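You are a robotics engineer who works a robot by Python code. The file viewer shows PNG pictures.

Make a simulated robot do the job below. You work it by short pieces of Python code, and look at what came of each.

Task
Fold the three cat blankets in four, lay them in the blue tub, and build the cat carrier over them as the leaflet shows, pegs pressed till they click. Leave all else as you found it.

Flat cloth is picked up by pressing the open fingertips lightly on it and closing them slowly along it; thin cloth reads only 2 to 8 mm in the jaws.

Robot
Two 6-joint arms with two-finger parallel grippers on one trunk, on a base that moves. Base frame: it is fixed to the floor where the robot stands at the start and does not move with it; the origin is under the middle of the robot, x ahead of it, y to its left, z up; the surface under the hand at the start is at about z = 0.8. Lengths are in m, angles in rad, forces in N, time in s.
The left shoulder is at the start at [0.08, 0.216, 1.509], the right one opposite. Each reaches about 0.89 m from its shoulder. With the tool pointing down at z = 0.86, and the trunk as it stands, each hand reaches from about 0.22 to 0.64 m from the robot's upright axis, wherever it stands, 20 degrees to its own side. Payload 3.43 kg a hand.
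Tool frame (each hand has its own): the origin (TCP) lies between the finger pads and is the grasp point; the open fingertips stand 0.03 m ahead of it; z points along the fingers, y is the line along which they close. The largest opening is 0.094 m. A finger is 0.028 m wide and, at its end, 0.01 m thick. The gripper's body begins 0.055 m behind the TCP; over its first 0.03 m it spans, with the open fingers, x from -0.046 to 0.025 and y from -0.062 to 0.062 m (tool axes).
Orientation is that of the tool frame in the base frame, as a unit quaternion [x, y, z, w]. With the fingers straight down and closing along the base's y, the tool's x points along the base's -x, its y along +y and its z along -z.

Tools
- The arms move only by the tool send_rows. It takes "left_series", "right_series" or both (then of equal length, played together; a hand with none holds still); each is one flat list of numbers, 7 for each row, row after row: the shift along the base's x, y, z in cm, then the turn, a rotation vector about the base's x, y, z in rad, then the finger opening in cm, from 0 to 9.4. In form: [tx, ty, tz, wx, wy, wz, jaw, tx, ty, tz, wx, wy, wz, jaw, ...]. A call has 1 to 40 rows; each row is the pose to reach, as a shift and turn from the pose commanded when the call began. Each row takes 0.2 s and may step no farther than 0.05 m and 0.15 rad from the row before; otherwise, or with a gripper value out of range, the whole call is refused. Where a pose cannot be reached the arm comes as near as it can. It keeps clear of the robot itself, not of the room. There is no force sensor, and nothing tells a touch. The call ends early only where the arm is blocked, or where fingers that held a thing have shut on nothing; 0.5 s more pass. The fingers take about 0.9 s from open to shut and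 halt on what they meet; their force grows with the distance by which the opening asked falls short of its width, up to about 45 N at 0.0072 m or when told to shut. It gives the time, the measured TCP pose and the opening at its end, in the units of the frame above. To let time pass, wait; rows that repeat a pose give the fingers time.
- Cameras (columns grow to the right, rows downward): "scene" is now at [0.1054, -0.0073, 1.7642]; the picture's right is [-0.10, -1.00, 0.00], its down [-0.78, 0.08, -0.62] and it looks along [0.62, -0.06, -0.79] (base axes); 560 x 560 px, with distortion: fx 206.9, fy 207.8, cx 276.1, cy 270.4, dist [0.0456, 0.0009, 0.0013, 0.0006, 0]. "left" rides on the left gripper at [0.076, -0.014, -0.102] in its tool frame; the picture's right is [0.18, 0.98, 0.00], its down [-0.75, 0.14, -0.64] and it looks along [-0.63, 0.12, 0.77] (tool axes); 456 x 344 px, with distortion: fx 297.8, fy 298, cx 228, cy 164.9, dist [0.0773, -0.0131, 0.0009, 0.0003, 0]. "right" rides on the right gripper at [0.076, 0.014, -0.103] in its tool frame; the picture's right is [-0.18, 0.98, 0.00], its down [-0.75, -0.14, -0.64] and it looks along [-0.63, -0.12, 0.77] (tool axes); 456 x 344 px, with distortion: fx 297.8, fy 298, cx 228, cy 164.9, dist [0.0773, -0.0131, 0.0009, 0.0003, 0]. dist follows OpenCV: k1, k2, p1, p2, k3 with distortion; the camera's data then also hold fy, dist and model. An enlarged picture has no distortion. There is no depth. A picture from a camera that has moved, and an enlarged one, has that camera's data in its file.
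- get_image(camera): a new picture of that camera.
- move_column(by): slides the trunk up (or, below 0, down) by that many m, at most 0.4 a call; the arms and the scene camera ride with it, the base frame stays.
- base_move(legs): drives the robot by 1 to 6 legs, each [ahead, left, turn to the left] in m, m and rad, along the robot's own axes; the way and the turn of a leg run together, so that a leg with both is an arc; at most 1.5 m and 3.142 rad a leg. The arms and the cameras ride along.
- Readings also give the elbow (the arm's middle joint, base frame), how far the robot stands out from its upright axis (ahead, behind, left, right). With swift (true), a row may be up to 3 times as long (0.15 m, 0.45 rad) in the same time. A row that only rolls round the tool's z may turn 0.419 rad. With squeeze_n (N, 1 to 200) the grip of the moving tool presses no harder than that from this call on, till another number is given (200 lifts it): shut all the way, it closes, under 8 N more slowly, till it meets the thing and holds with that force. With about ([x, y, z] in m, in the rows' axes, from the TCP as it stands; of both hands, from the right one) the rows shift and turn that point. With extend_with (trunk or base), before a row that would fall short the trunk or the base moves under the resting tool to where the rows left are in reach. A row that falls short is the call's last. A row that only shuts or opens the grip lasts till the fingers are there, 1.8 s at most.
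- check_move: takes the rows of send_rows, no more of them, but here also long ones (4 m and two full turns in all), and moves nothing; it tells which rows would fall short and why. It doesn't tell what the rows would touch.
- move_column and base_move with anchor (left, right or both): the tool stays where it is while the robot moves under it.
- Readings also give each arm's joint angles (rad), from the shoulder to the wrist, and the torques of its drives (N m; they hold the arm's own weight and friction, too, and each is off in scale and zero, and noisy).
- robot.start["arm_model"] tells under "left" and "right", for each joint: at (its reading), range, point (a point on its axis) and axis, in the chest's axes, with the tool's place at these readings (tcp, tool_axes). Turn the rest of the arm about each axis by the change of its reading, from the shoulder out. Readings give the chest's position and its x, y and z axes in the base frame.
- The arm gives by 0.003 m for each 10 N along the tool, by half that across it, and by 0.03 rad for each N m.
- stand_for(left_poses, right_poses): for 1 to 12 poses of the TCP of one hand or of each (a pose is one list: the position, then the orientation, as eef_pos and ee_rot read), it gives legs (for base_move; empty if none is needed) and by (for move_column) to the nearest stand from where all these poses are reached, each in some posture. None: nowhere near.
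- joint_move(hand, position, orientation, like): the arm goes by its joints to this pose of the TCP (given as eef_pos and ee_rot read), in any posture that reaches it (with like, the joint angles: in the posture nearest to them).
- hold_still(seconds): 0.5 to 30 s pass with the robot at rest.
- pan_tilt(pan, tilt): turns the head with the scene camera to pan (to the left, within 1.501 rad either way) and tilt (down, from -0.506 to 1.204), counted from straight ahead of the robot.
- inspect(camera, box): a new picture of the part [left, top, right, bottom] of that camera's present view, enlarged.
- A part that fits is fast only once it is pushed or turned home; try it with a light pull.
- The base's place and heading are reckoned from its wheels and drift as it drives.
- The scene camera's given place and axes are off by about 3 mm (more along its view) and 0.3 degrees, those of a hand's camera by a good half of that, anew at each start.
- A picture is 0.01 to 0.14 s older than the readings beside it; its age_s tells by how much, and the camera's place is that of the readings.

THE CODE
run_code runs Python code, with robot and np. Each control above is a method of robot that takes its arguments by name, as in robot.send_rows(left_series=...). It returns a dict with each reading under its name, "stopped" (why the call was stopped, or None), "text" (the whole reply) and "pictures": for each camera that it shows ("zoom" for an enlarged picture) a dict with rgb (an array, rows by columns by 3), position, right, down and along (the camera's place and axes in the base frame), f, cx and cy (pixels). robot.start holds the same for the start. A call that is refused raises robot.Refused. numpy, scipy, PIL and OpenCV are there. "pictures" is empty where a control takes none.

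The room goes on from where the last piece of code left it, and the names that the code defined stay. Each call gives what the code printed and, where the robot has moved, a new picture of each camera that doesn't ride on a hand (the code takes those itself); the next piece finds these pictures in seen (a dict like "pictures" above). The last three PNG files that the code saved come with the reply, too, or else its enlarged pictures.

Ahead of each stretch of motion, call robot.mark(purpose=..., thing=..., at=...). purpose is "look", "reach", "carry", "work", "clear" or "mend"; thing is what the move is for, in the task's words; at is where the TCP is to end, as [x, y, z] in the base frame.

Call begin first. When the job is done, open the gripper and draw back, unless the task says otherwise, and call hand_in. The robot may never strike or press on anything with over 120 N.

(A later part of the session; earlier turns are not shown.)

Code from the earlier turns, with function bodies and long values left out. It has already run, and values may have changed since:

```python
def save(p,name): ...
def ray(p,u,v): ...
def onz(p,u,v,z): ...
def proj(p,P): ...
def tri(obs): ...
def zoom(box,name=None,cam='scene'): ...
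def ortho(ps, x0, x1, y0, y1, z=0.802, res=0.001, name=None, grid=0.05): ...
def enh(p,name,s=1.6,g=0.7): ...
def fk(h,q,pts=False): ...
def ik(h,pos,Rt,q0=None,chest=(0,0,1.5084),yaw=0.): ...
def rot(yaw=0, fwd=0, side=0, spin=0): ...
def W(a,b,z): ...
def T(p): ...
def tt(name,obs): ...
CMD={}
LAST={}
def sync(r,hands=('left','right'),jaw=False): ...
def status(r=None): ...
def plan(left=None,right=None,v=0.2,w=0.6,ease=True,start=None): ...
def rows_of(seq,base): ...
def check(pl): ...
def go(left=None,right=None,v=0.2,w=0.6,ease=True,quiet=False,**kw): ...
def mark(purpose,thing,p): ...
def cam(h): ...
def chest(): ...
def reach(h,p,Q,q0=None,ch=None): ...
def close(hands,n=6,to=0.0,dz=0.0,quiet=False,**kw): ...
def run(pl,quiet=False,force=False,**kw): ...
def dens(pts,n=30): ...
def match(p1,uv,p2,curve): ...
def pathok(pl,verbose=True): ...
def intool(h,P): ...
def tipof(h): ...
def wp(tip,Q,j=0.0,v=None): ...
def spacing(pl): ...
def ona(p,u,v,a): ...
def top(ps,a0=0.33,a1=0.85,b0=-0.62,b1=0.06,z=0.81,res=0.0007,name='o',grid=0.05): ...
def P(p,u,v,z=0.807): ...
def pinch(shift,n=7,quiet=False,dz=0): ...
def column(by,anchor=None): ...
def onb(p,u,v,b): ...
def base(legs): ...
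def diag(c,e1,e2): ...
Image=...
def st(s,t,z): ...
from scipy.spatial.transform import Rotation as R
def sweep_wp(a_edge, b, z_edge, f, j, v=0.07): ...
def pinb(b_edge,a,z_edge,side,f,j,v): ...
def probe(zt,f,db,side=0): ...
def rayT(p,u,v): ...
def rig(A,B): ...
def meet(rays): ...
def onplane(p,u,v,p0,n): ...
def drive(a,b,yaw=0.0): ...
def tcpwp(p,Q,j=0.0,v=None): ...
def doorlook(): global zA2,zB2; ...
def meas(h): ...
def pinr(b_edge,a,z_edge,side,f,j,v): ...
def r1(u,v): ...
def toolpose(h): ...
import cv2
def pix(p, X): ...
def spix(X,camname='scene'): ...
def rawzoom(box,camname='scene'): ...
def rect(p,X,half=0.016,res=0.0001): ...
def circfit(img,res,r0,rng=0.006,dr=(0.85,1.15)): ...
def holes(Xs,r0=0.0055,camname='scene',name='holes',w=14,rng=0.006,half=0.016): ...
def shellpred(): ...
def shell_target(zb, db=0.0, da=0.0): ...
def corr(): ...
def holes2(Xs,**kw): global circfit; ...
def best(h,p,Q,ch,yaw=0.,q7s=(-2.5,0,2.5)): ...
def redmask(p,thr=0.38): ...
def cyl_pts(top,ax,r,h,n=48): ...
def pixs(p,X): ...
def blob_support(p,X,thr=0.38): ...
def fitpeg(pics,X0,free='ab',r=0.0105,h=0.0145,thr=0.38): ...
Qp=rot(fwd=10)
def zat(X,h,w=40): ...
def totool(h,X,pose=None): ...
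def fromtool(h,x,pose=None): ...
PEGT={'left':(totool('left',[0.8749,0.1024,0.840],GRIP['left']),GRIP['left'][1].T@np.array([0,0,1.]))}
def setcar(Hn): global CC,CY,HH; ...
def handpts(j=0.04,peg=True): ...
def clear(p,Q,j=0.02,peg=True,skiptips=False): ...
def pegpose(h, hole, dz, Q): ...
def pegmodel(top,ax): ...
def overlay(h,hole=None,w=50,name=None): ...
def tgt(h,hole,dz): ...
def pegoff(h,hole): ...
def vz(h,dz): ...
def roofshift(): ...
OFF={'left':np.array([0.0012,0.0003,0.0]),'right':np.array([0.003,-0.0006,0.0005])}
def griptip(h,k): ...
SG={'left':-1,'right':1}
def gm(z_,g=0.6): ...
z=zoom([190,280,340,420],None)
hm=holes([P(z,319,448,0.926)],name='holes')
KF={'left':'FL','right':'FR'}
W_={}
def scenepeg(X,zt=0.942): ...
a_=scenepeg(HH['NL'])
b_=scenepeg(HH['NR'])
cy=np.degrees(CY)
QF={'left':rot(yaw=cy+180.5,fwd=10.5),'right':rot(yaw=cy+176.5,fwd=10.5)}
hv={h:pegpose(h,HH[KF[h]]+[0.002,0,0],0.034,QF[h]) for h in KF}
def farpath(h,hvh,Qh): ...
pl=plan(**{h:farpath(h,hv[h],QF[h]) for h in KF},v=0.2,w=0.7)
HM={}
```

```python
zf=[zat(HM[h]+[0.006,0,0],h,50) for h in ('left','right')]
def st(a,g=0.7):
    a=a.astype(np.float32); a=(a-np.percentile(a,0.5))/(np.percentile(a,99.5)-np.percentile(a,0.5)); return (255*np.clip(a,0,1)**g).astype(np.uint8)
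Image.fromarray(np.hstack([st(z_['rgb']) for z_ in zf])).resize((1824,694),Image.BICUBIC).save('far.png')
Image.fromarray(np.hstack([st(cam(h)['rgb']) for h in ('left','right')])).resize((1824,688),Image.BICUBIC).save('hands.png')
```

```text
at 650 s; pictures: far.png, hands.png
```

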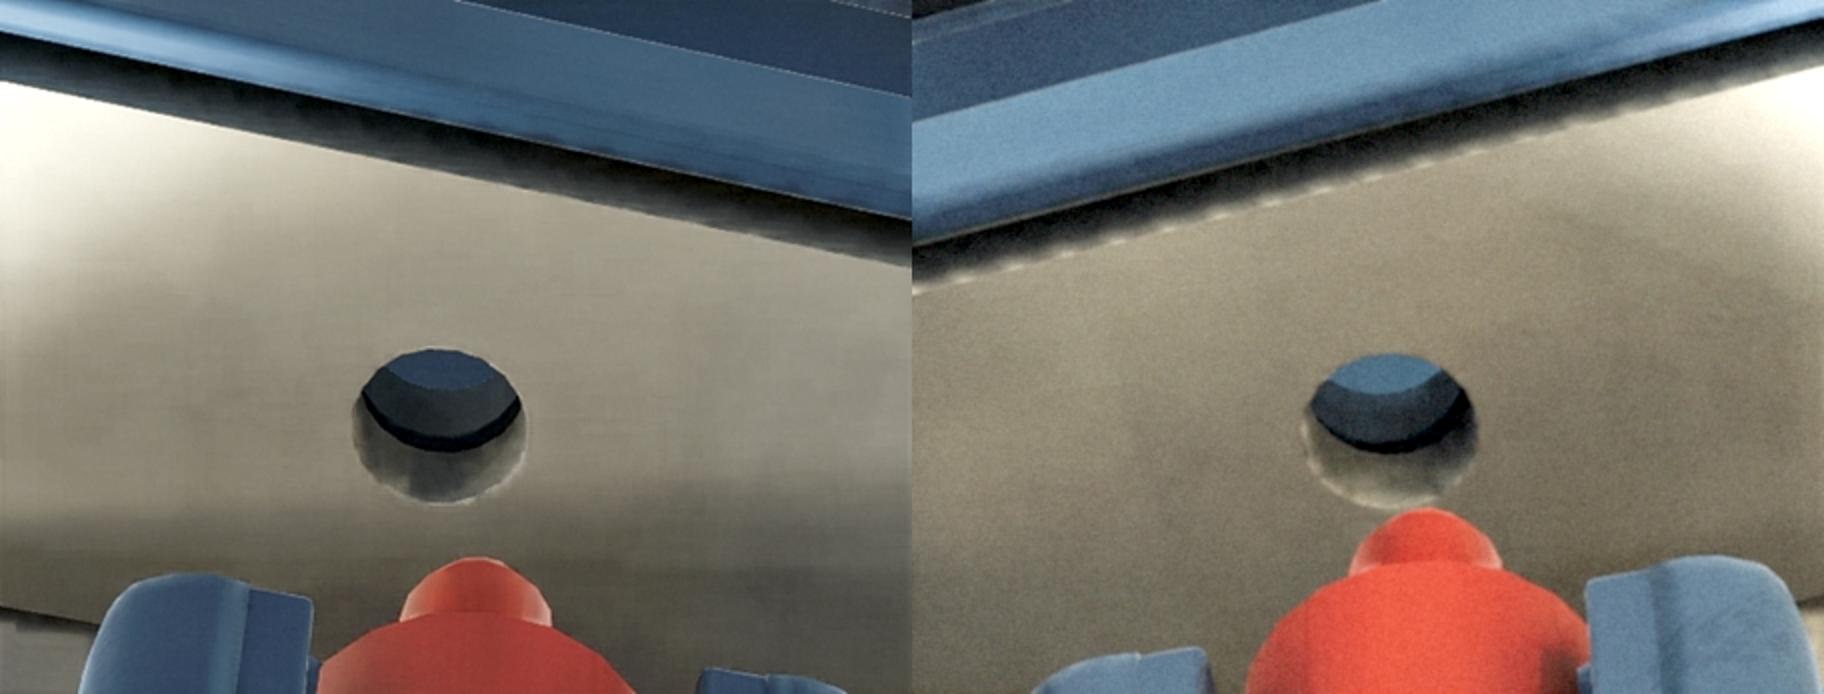

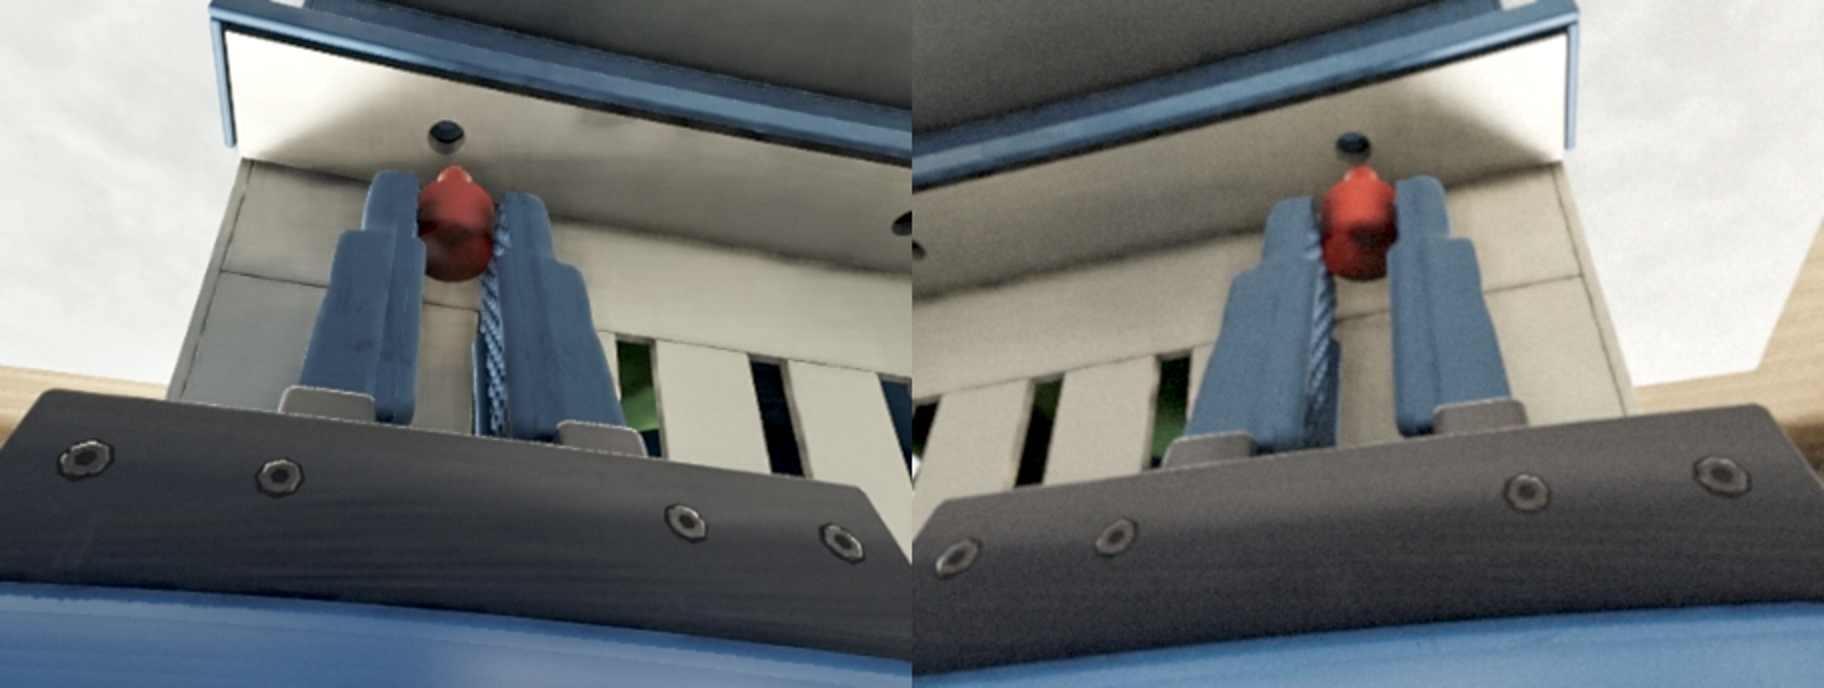

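```python
PEGT['right']=(np.array([0.0002,-0.0012,0.0198]),PEGT['right'][1])
HT_={h:HM[h]+[0.0005,0,0] for h in HM}
mark('work','pegs',tgt('left',HT_['left'],0.0))
pl=plan(**{h:[(tgt(h,HT_[h],0.022),QF[h],0.0,0.05),(tgt(h,HT_[h],0.012),QF[h],0.0,0.03)] for h in HM})
run(pl)
for h in HM: print(h,pegoff(h,HM[h]))
Image.fromarray(np.hstack([st(overlay(h,HM[h])[0]) for h in ('left','right')])).save('ov.png')
```

```text
left at [ 0.7383 -0.6084  0.974 ] err [0.4 0.1 0.2] rot err 0.006 jaw 0.0189 q [-0.16  0.4   0.    1.25  0.04 -1.83 -2.96] tq [ 2.4 14.3 -0.   6.   0.  -0.4  0.1]
right at [ 0.7479 -0.9096  0.9741] err [0.4 0.5 0.6] rot err 0.006 jaw 0.0189 q [-0.1   0.38  0.    1.28  0.03 -1.84 -2.97] tq [-0.9 12.8 -0.4  6.6 -0.  -0.4 -0. ]
t 651.8 stopped None chest [ 0.2134 -0.765   1.507 ]
left [ 0.9  0.  12.2]
right [ 0.8  0.5 12.6]
at 652 s; pictures: scene, ov.png
```

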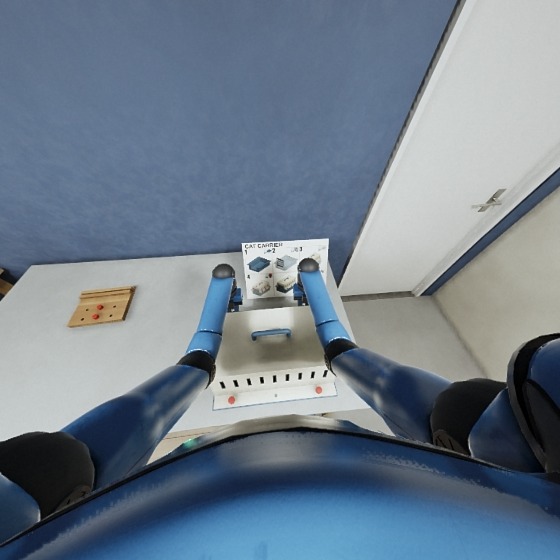

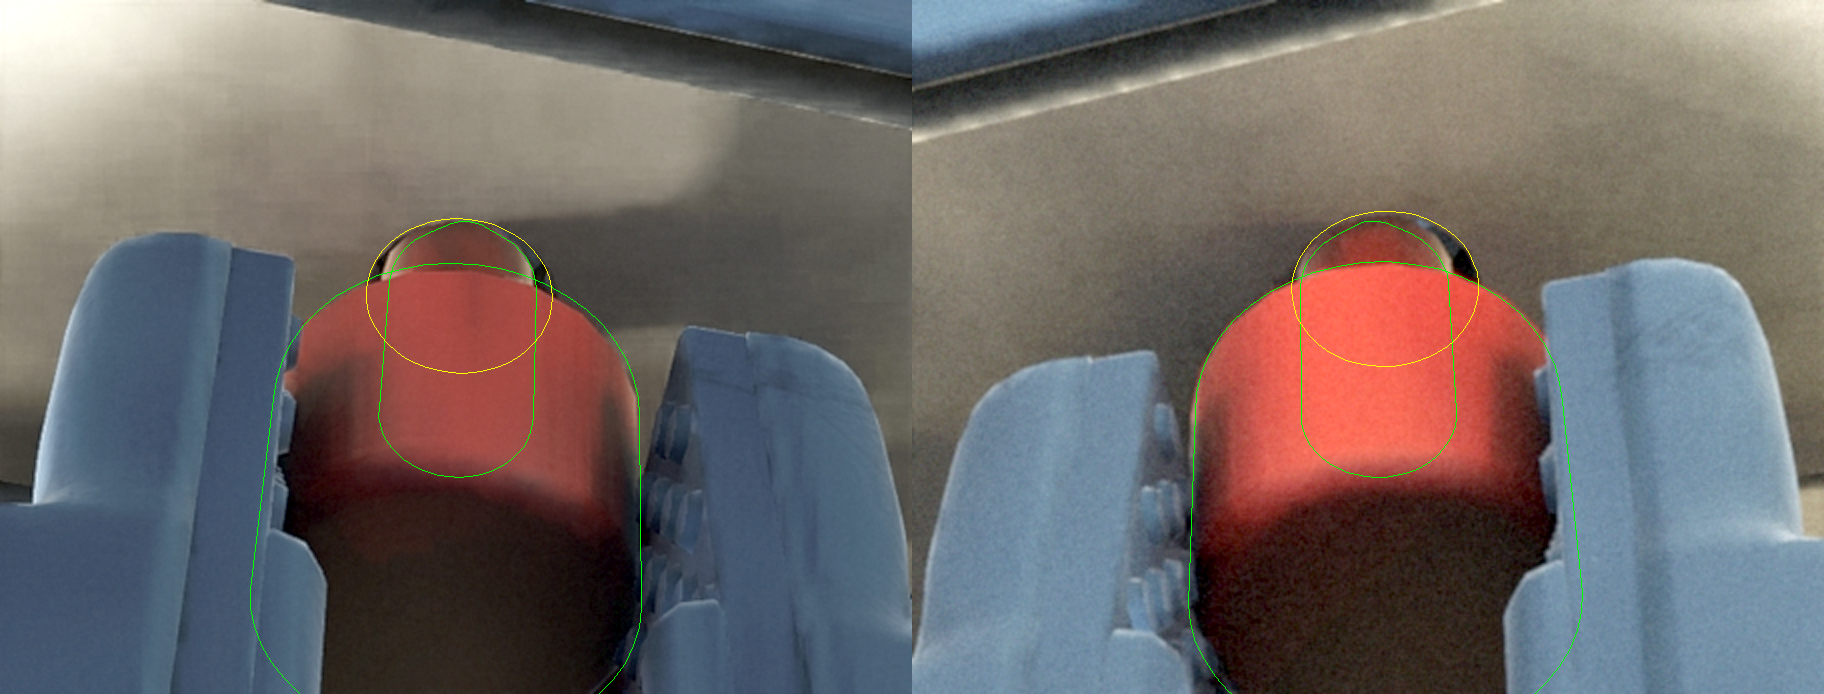

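```python
def vz(h,dz,d=(0,0)): 
    p=CMD[h][0].copy(); p[2]=tgt(h,HM[h],dz)[2]; p[:2]+=d; return (p,CMD[h][1],CMD[h][2])
def rep():
    for h in HM: print(h,pegoff(h,HM[h]))
    Image.fromarray(np.hstack([st(overlay(h,HM[h])[0]) for h in HM])).save('ov.png')
run(plan(left=[vz('left',-0.0078,(-0.0004,0))],v=0.018)); rep()
```

```text
left at [ 0.7383 -0.6085  0.9613] err [ 0.8 -0.   7.3] rot err 0.006 jaw 0.0189 q [-0.16  0.4   0.    1.2   0.03 -1.78 -2.96] tq [ 2.4  8.2 -0.2  1.4  0.1  0.6 -0. ]
right at [ 0.7475 -0.9096  0.9742] err [-0.   0.5  0.7] rot err 0.011 jaw 0.0189 q [-0.1   0.38  0.    1.29  0.03 -1.83 -2.97] tq [-0.7 12.3 -0.4  6.5 -0.  -1.1 -0.1]
t 653.6 stopped None chest [ 0.2117 -0.7654  1.5071]
left [ 0.9 -0.1 -0.5]
right [ 0.6  0.5 12.7]
at 654 s; pictures: scene, ov.png
```

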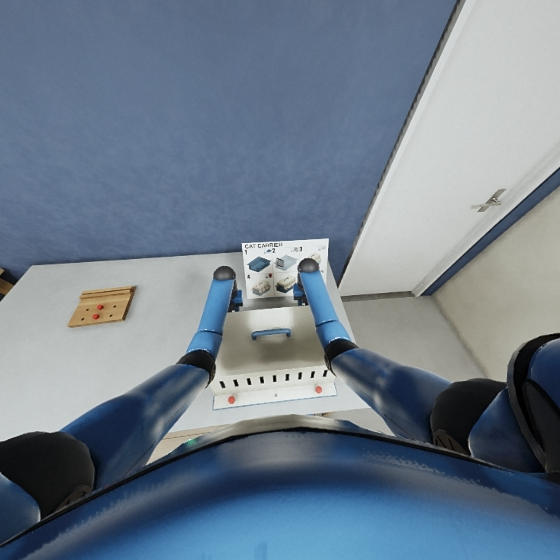

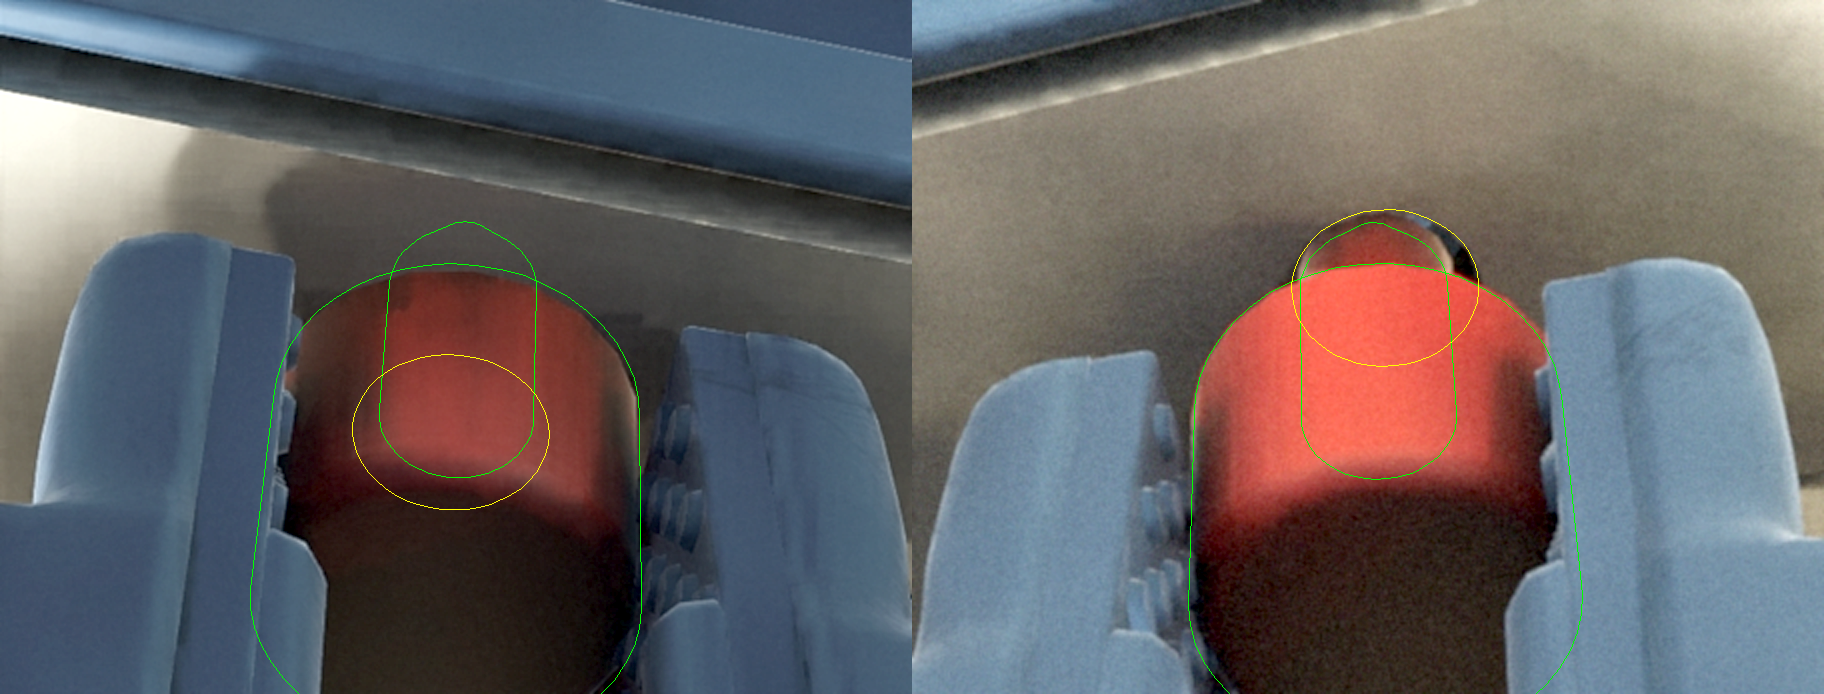

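```python
run(plan(left=[vz('left',-0.010)],v=0.018)); rep()
```

```text
left at [ 0.7383 -0.6085  0.9613] err [ 0.8 -0.   9.5] rot err 0.006 jaw 0.0189 q [-0.16  0.4   0.    1.2   0.03 -1.78 -2.96] tq [ 2.3  6.6 -0.1  0.5  0.1  1.1 -0. ]
right at [ 0.7473 -0.9097  0.9744] err [-0.2  0.4  0.9] rot err 0.011 jaw 0.0189 q [-0.1   0.38  0.    1.29  0.03 -1.83 -2.97] tq [-0.9 11.9 -0.6  6.7 -0.1 -1.3 -0.1]
t 654.1 stopped None chest [ 0.2112 -0.7654  1.5071]
left [ 0.9 -0.1 -0.5]
right [ 0.4  0.5 12.9]
at 654 s; pictures: scene, ov.png
```

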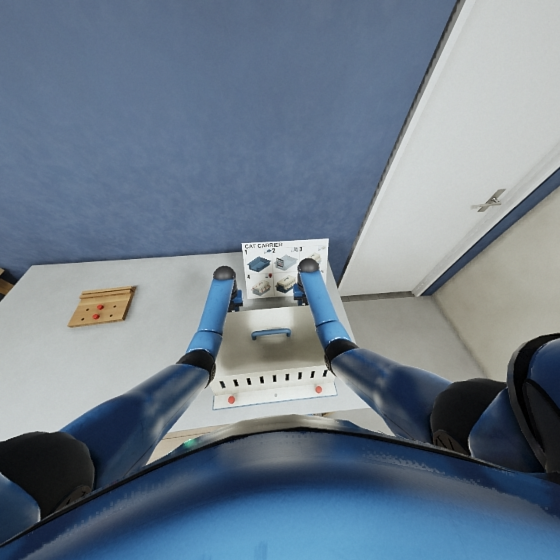

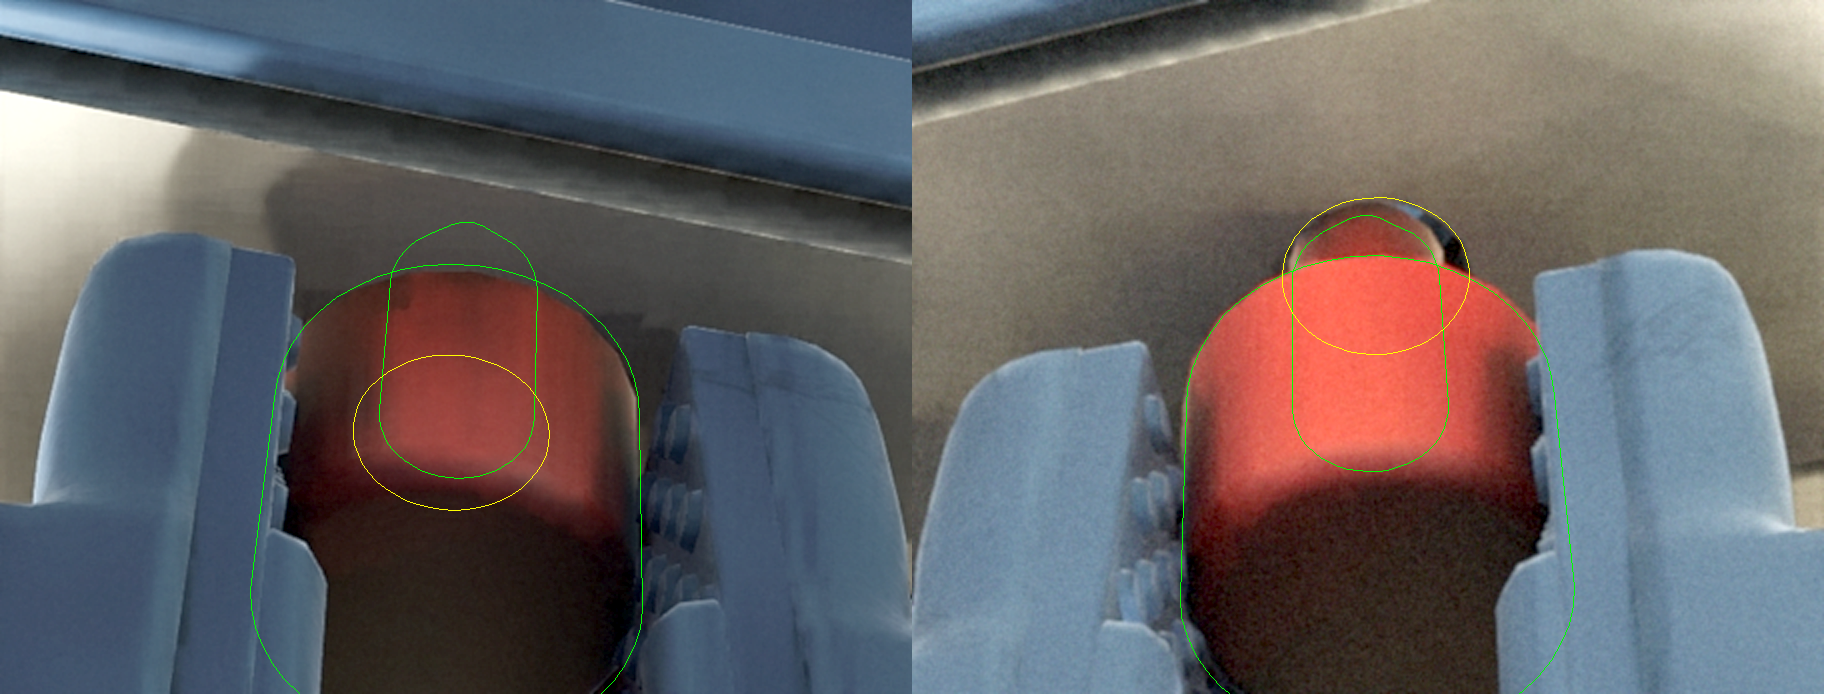

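```python
run(plan(left=[vz('left',0.0033)],right=[vz('right',-0.0095,(-0.0003,-0.0005))],v=0.018)); rep()
```

```text
left at [ 0.7357 -0.6081  0.9616] err [-1.8  0.3 -3.5] rot err 0.013 jaw 0.0189 q [-0.16  0.39  0.    1.23  0.03 -1.78 -2.96] tq [ 2.6 17.3 -0.1  7.4  0.2 -1.8  0. ]
right at [ 0.7481 -0.9091  0.9618] err [0.8 1.6 9.8] rot err 0.001 jaw 0.0189 q [-0.1   0.39  0.    1.23  0.03 -1.8  -2.98] tq [ 0.9  6.8 -0.8  0.8 -0.6  1.1 -0. ]
t 656.0 stopped None chest [ 0.2116 -0.7637  1.507 ]
left [-1.4  0.2 -0.2]
right [0.8 1.  0.3]
at 656 s; pictures: scene, ov.png
```

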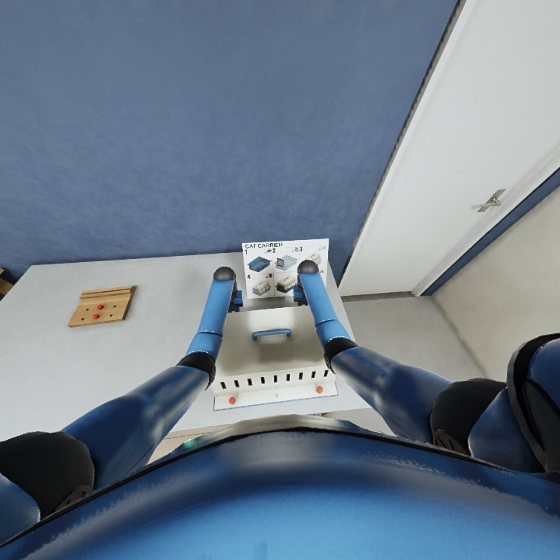

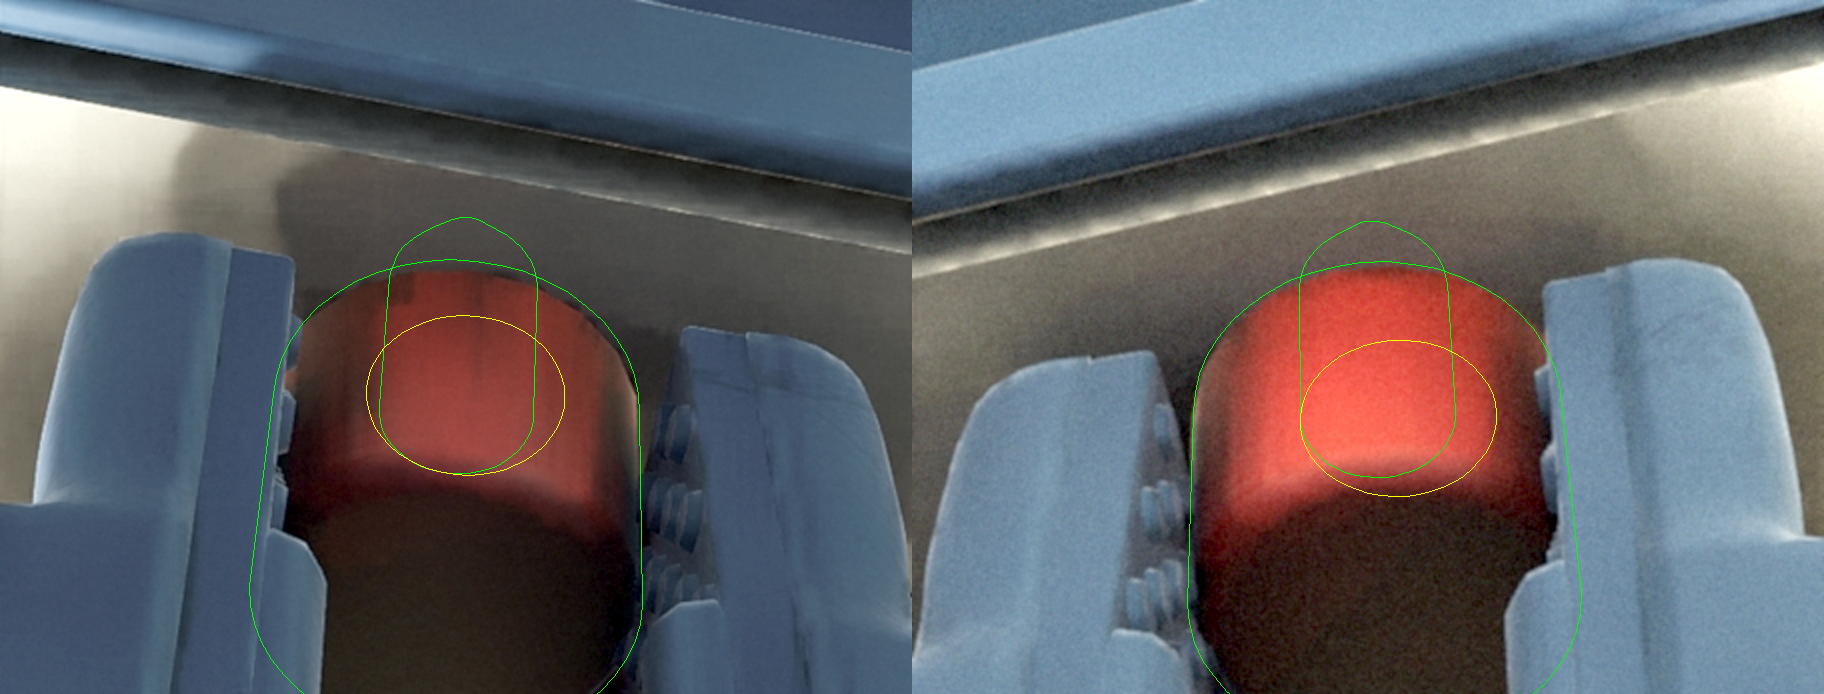

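```python
run(plan(left=[vz('left',-0.003,(-0.001,0))],right=[vz('right',0.004,(0,0.0005))],v=0.02)); rep()
```

```text
left at [ 0.7361 -0.6093  0.9613] err [-0.4 -0.8  2.5] rot err 0.006 jaw 0.0189 q [-0.16  0.39  0.    1.22  0.04 -1.79 -2.96] tq [ 3.2 12.8 -0.   4.4 -0.3  0.6  0. ]
right at [ 0.7461 -0.9105  0.9619] err [-1.1 -0.4 -3.6] rot err 0.005 jaw 0.0189 q [-0.1   0.38  0.    1.25  0.03 -1.8  -2.98] tq [-1.  16.3 -0.9  8.2 -0.2 -1.2 -0. ]
t 657.8 stopped None chest [ 0.2136 -0.7656  1.5069]
left [-1.5 -1.  -0.5]
right [-1.1 -0.4  0.4]
at 658 s; pictures: scene, ov.png
```

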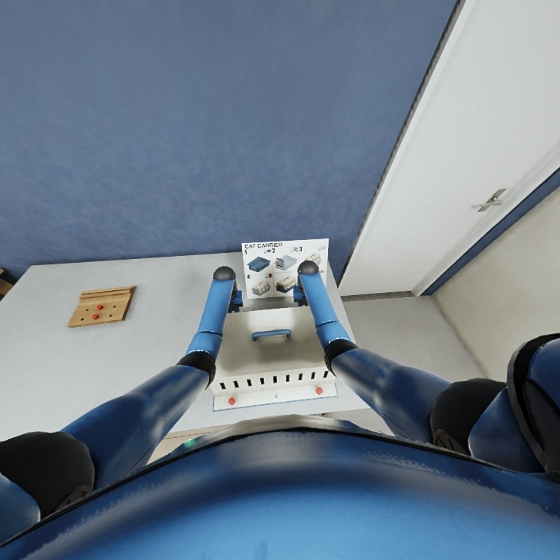

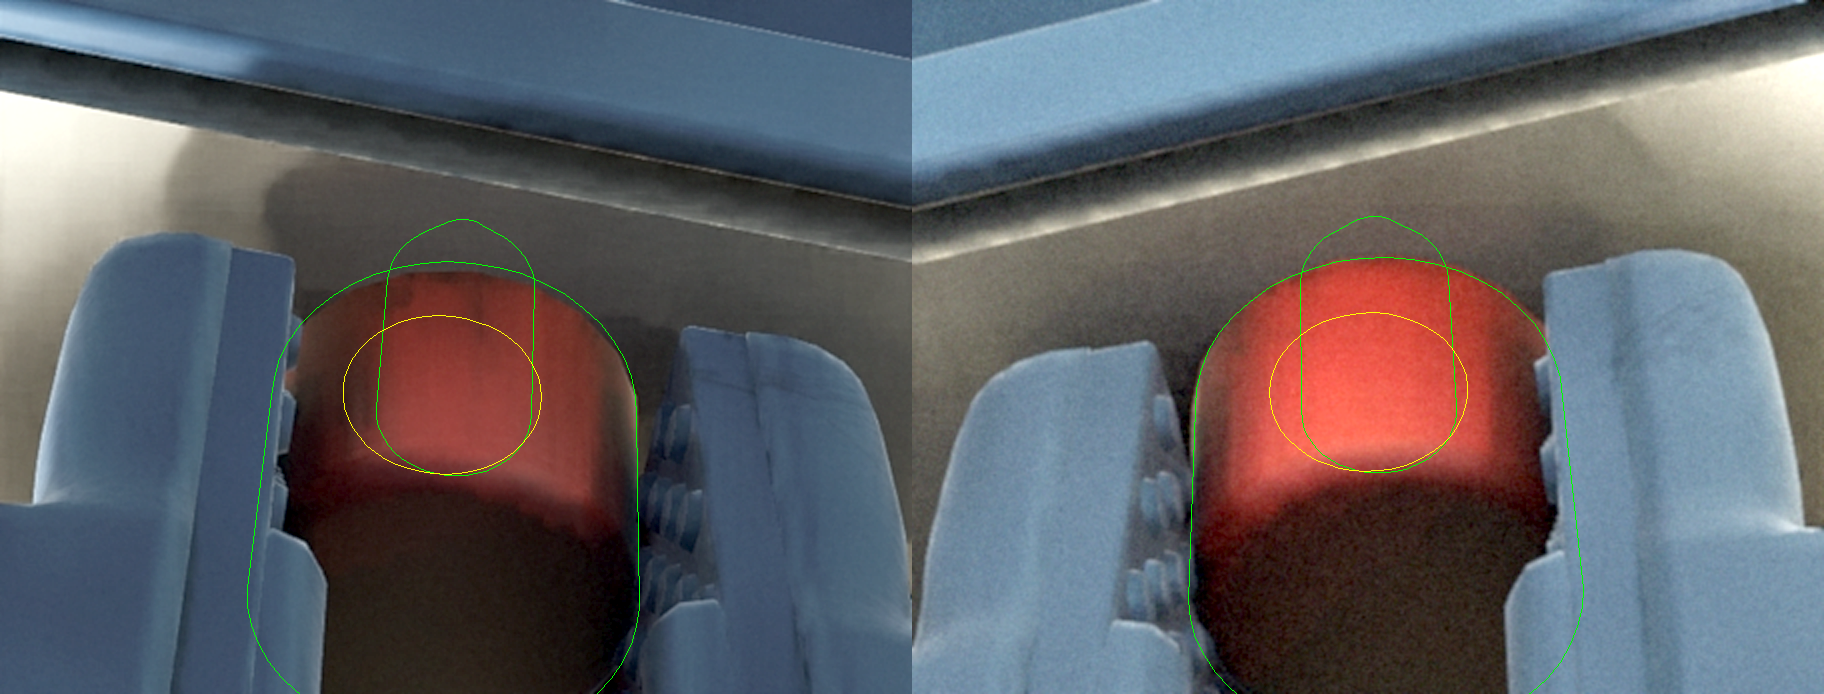

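```python
c,y=chest(); ea=np.array([np.cos(y),np.sin(y),0]); eb=np.array([-np.sin(y),np.cos(y),0])
TV={h:np.array([c[0],c[1],1.165])+0.47*ea-SG[h]*0.15*eb for h in SG}
mark('clear','pegs',TV['left'])
run(plan(**{h:[(meas(h)+[0.0005,0,0.0007],QF[h],0.038)] for h in HM},ease=False))
assert min(LAST['r'][h+'_gripper_width'] for h in HM)>0.027
def farout(h):
    p=CMD[h][0]; s=SG[h]
    return [(p+[0.004,0,0.03],CMD[h][1],0.038,0.12),(np.array([p[0]+0.018,p[1],1.065]),rot(yaw=cy,fwd=2,spin=s*168),0.038),
            (np.array([p[0]-0.004,p[1]*0.6+TV[h][1]*0.4,1.135]),rot(yaw=cy,fwd=19,spin=s*135),0.038),(TV[h],rot(yaw=np.degrees(y),fwd=30,spin=s*85),0.038)]
pl=plan(**{h:farout(h) for h in HM},v=0.2,w=0.7); pathok(pl)
for h in pl: print(h,[round(clear(*x[:2],j=0.04,peg=False,skiptips=x[0][2]<1.0),3) for x in pl[h]])
run(pl)
Image.fromarray(np.hstack([st(cam(h)['rgb']) for h in ('left','right')])).resize((1824,688),Image.BICUBIC).save('hands.png')
```

```text
left at [ 0.7359 -0.6093  0.9617] err [-0.7 -0.  -0.3] rot err 0.005 jaw 0.0381 q [-0.16  0.4   0.    1.22  0.04 -1.8  -2.97] tq [ 2.6 16.  -0.1  6.2 -0.1 -0.   0. ]
right at [ 0.7465 -0.9104  0.963 ] err [-0.1  0.2  0.4] rot err 0.004 jaw 0.0381 q [-0.1   0.38  0.    1.25  0.03 -1.81 -2.98] tq [-1.2 13.8 -0.4  6.4  0.  -0.2 -0.1]
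t 659.0 stopped None chest [ 0.2133 -0.7651  1.507 ]
left 17 worst 0.0000 end [-0.23  0.02  0.    2.33 -0.12 -1.84 -1.32] min [-0.23  0.02  0.    1.23 -0.12 -1.95 -2.97] max [-0.16  0.4   0.    2.33  0.03 -1.81 -1.32]
right 17 worst 0.0000 end [-0.22  0.02  0.    2.33 -0.11 -1.84 -1.32] min [-0.22  0.02  0.    1.26 -0.11 -1.96 -2.98] max [-0.1   0.38  0.    2.33  0.03 -1.82 -1.32]
left [np.float64(0.012), np.float64(0.017), 0.025, 0.042, 0.047, 0.047, 0.046, 0.047, 0.05, 0.052, 0.054, 0.058, 0.062, 0.066, 0.068, 0.069, 0.068]
right [0.007, 0.012, 0.023, 0.04, 0.045, 0.045, 0.044, 0.046, 0.049, 0.051, 0.054, 0.058, 0.062, 0.066, 0.068, 0.069, 0.068]
left at [ 0.6773 -0.5983  1.1644] err [-0.2 -0.6 -0.6] rot err 0.002 jaw 0.0381 q [-0.23  0.02  0.    2.33 -0.12 -1.83 -1.32] tq [ 2.7  8.1 -0.   6.2 -0.1  0.7 -0. ]
right at [ 0.6886 -0.8977  1.1647] err [-0.3 -0.2 -0.3] rot err 0.004 jaw 0.0381 q [-0.22  0.02  0.    2.34 -0.12 -1.84 -1.32] tq [-0.9  8.2 -1.3  6.1 -0.   0.5 -0.1]
t 662.9 stopped None chest [ 0.2133 -0.7651  1.507 ]
at 663 s; pictures: scene, hands.png
```

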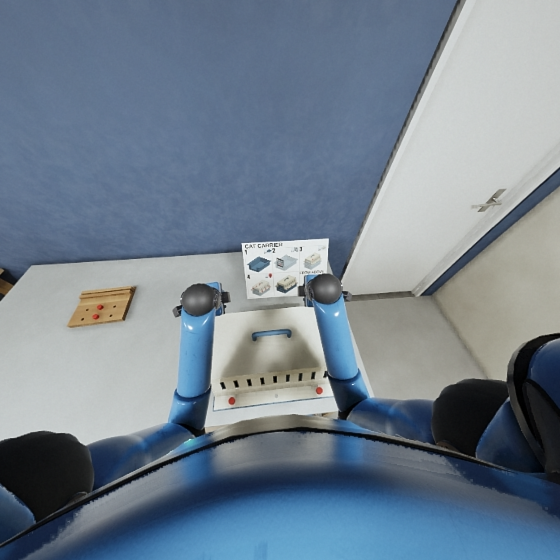

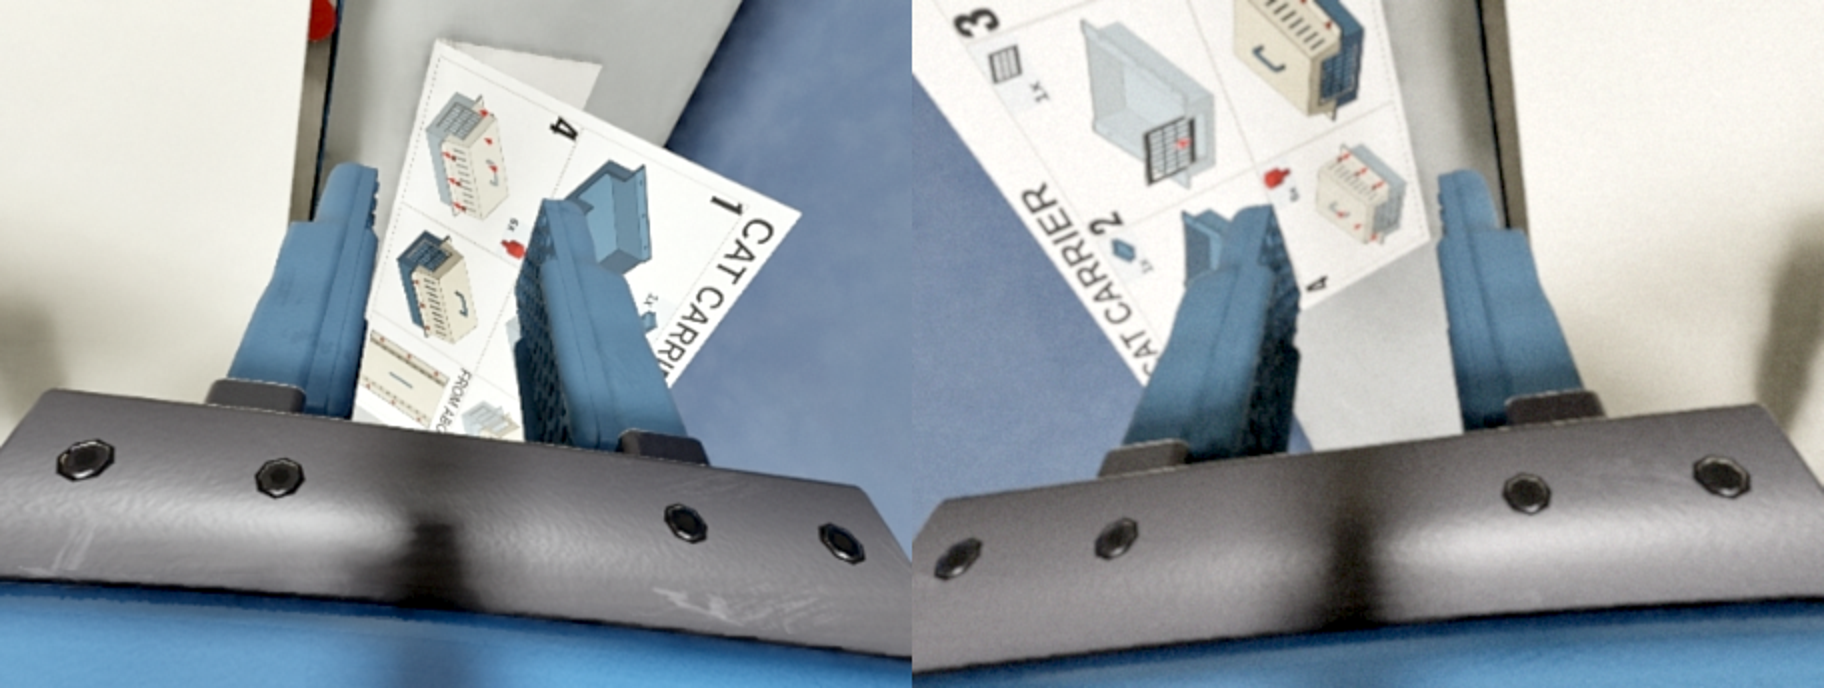

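```python
p=cam('scene'); z=zoom([60,280,140,335],None)
m,_=redmask(z,0.36); n,lab,st_,ce=cv2.connectedComponentsWithStats(m.astype(np.uint8))
pe=sorted([P(z,*ce[i],0.833) for i in range(1,n) if st_[i,4]>300],key=lambda x:x[0]); print(pe)
assert len(pe)==2
mark('reach','pegs',(pe[1][0],pe[1][1],0.86))
drive(pe[0][0]-0.615,pe[0][1]+0.03,0.03)
column(-0.125)
zr=zoom([235,252,305,312],None); enh(zr,'rack',2,1.0)
```

```text
[array([0.8221, 0.0576, 0.833 ]), array([0.8716, 0.0613, 0.833 ])]
left at [0.6763 0.2479 1.1644] err [0. 0. 0.] rot err 0.000 jaw 0.0381 q [-0.23  0.02  0.    2.33 -0.12 -1.83 -1.32] tq [ 2.6  8.7 -0.   5.8 -0.2  0.7  0. ]
right at [ 0.6872 -0.0514  1.1651] err [0. 0. 0.] rot err 0.000 jaw 0.0381 q [-0.22  0.02  0.    2.34 -0.11 -1.84 -1.32] tq [-1.5  7.8 -0.4  6.3 -0.1  0.5 -0.1]
t 668.7 stopped None chest [0.2118 0.0826 1.507 ]
[0.2238, 0.0504, -0.105] (array([0.2118, 0.0826, 1.507 ]), np.float64(0.03502284795782841))
stopped None
left at [0.6766 0.2478 1.0396] err [ 0.3 -0.1  0.4] rot err 0.000 jaw 0.0381 q [-0.23  0.02  0.    2.33 -0.12 -1.84 -1.32] tq [ 2.8  8.3  0.1  6.1 -0.2  0.7  0.1]
right at [ 0.6878 -0.0515  1.0407] err [ 0.6 -0.   0.8] rot err 0.002 jaw 0.0381 q [-0.22  0.02  0.    2.34 -0.11 -1.84 -1.32] tq [-1.   7.4 -1.   6.  -0.1  0.7 -0. ]
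t 670.8 stopped None chest [0.2121 0.0826 1.3818]
at 671 s; pictures: scene, rack.png
```

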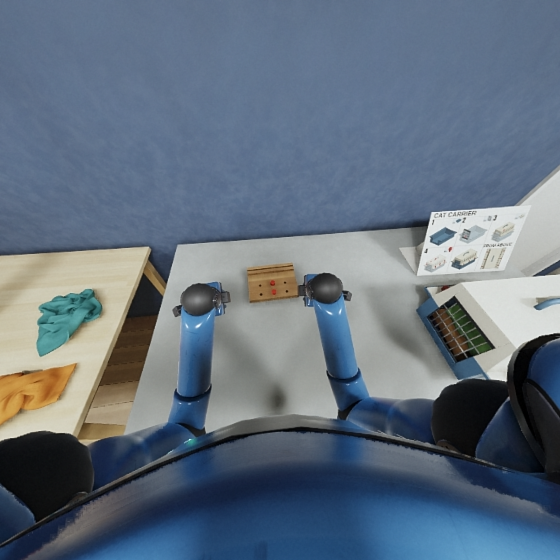

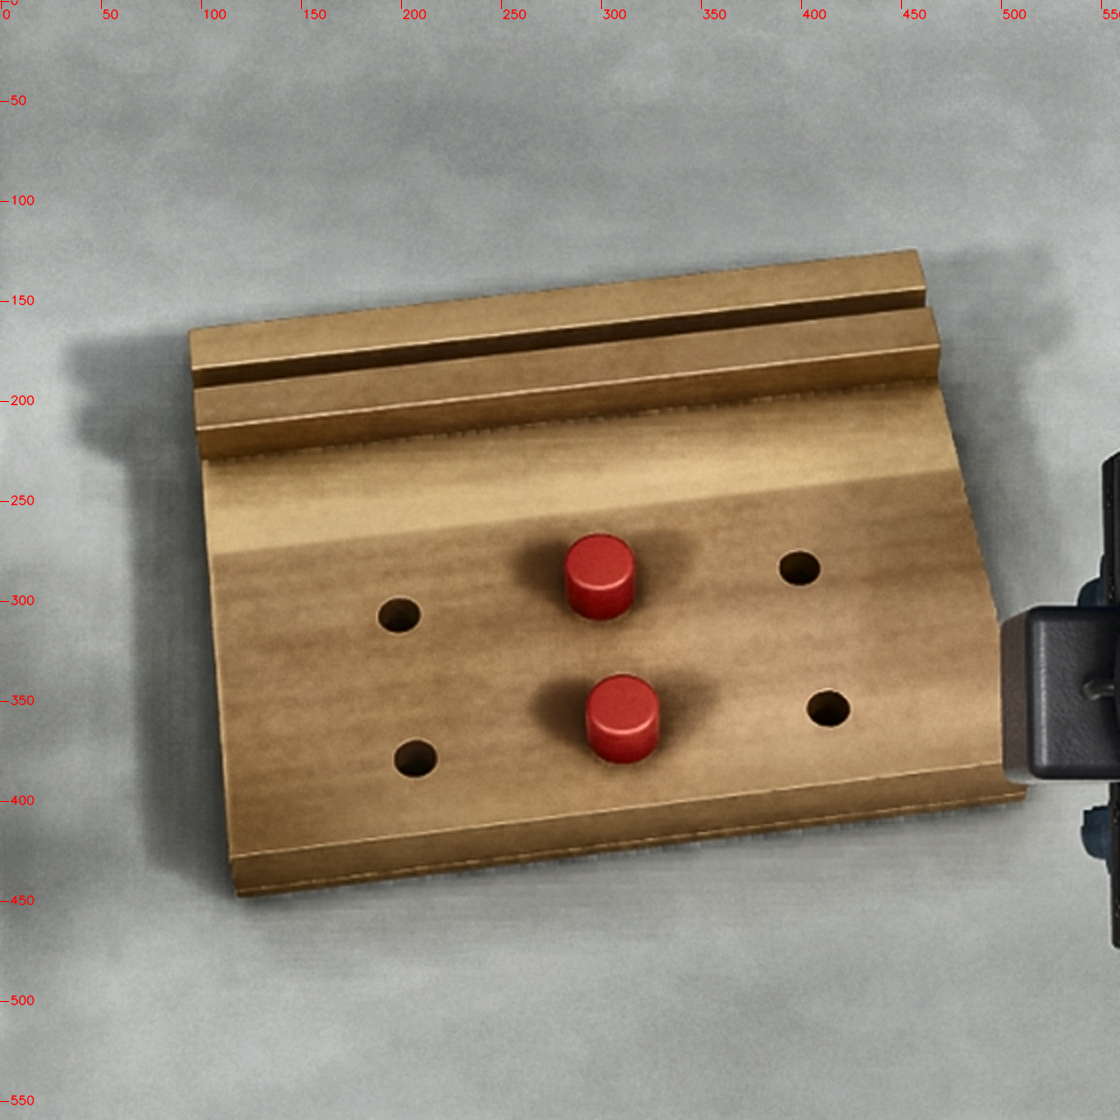

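```python
PG={}
for nm,u,v in (('FM',300,280),('NM',311,352)):
    s,e=fitpeg([zr],P(zr,u,v,0.840),'ab',r=0.0104,h=0.015); PG[nm]=s[:3]; print(nm,s[:3],round(e,2))
gl=griptip('left','NM'); gr=griptip('right','FM'); print(gl,gr)
pl=plan(right=[wp(gr+[-0.018,-0.01,0.06],rot(fwd=12,spin=6),0.038,0.25),wp(gr+[-0.001,0,0.018],Qp,0.038,0.14),wp(gr,Qp,0.038,0.08)],
        left=[wp(gl+[-0.04,0.18,0.10],rot(fwd=17,spin=-18),0.038),wp(gl+[-0.025,0.175,0.08],rot(fwd=13,spin=-5),0.038),wp(gl+[-0.02,0.17,0.072],rot(fwd=12),0.038)],w=0.7)
pathok(pl); print([np.round(x[0]+0.03*x[1][:,2]-gr,3) for x in pl['right'][-5:]])
print('gap',[round(float(np.linalg.norm(a_[0]-b_[0])),3) for a_,b_ in zip(pl['left'],pl['right'])])
mark('reach','peg',gr-0.03*Qp[:,2]); run(pl)
X=PG['FM']+OFF['right']; z1=zat(X-[0,0,0.005],'right',60); sR=fitpeg([z1],X,'ab',r=0.0104,h=0.015,thr=0.3); print(sR,totool('right',sR[0][:3])); enh(z1,'z1',2,1.0)
```

```text
FM [0.8749 0.0623 0.84  ] 0.13
NM [0.8252 0.0583 0.84  ] 0.17
[0.8274 0.0595 0.83  ] [0.8789 0.0631 0.8305]
left 16 worst 0.0000 end [-0.18  0.38  0.    1.54 -0.03 -1.71  0.14] min [-0.23  0.02  0.    1.54 -0.13 -1.84 -1.29] max [-0.18  0.38  0.    2.32 -0.03 -1.71  0.14]
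right 16 worst 0.0000 end [-0.31  0.69  0.    0.79 -0.06 -1.32  0.35] min [-0.32  0.03  0.    0.79 -0.18 -1.86 -1.29] max [-0.23  0.69  0.    2.32 -0.06 -1.32  0.35]
[array([-0.018, -0.01 ,  0.059]), array([-0.006, -0.003,  0.036]), array([-0.001,  0.   ,  0.014]), array([-0.   ,  0.   ,  0.003]), array([-0.,  0.,  0.])]
gap [0.297, 0.288, 0.277, 0.266, 0.256, 0.247, 0.238, 0.23, 0.223, 0.216, 0.21, 0.205, 0.2, 0.197, 0.196, 0.195]
left at [0.8013 0.2299 0.9312] err [ 0.1  0.4 -0.1] rot err 0.005 jaw 0.0381 q [-0.18  0.38  0.    1.54 -0.03 -1.71  0.14] tq [ 2.8 15.4  0.   7.  -0.1  0.4 -0. ]
right at [0.8739 0.0634 0.8604] err [0.2 0.4 0.4] rot err 0.002 jaw 0.0381 q [-0.31  0.69  0.    0.8  -0.06 -1.32  0.36] tq [-1.  19.1 -0.5  7.3 -0.   0.2 -0.1]
t 674.5 stopped None chest [0.2121 0.0828 1.3818]
(array([0.8775, 0.0613, 0.8405, 0.0104, 0.015 ]), 0.17187727399528113) [-0.     -0.0022  0.0202]
at 674 s; pictures: scene, z1.png
```

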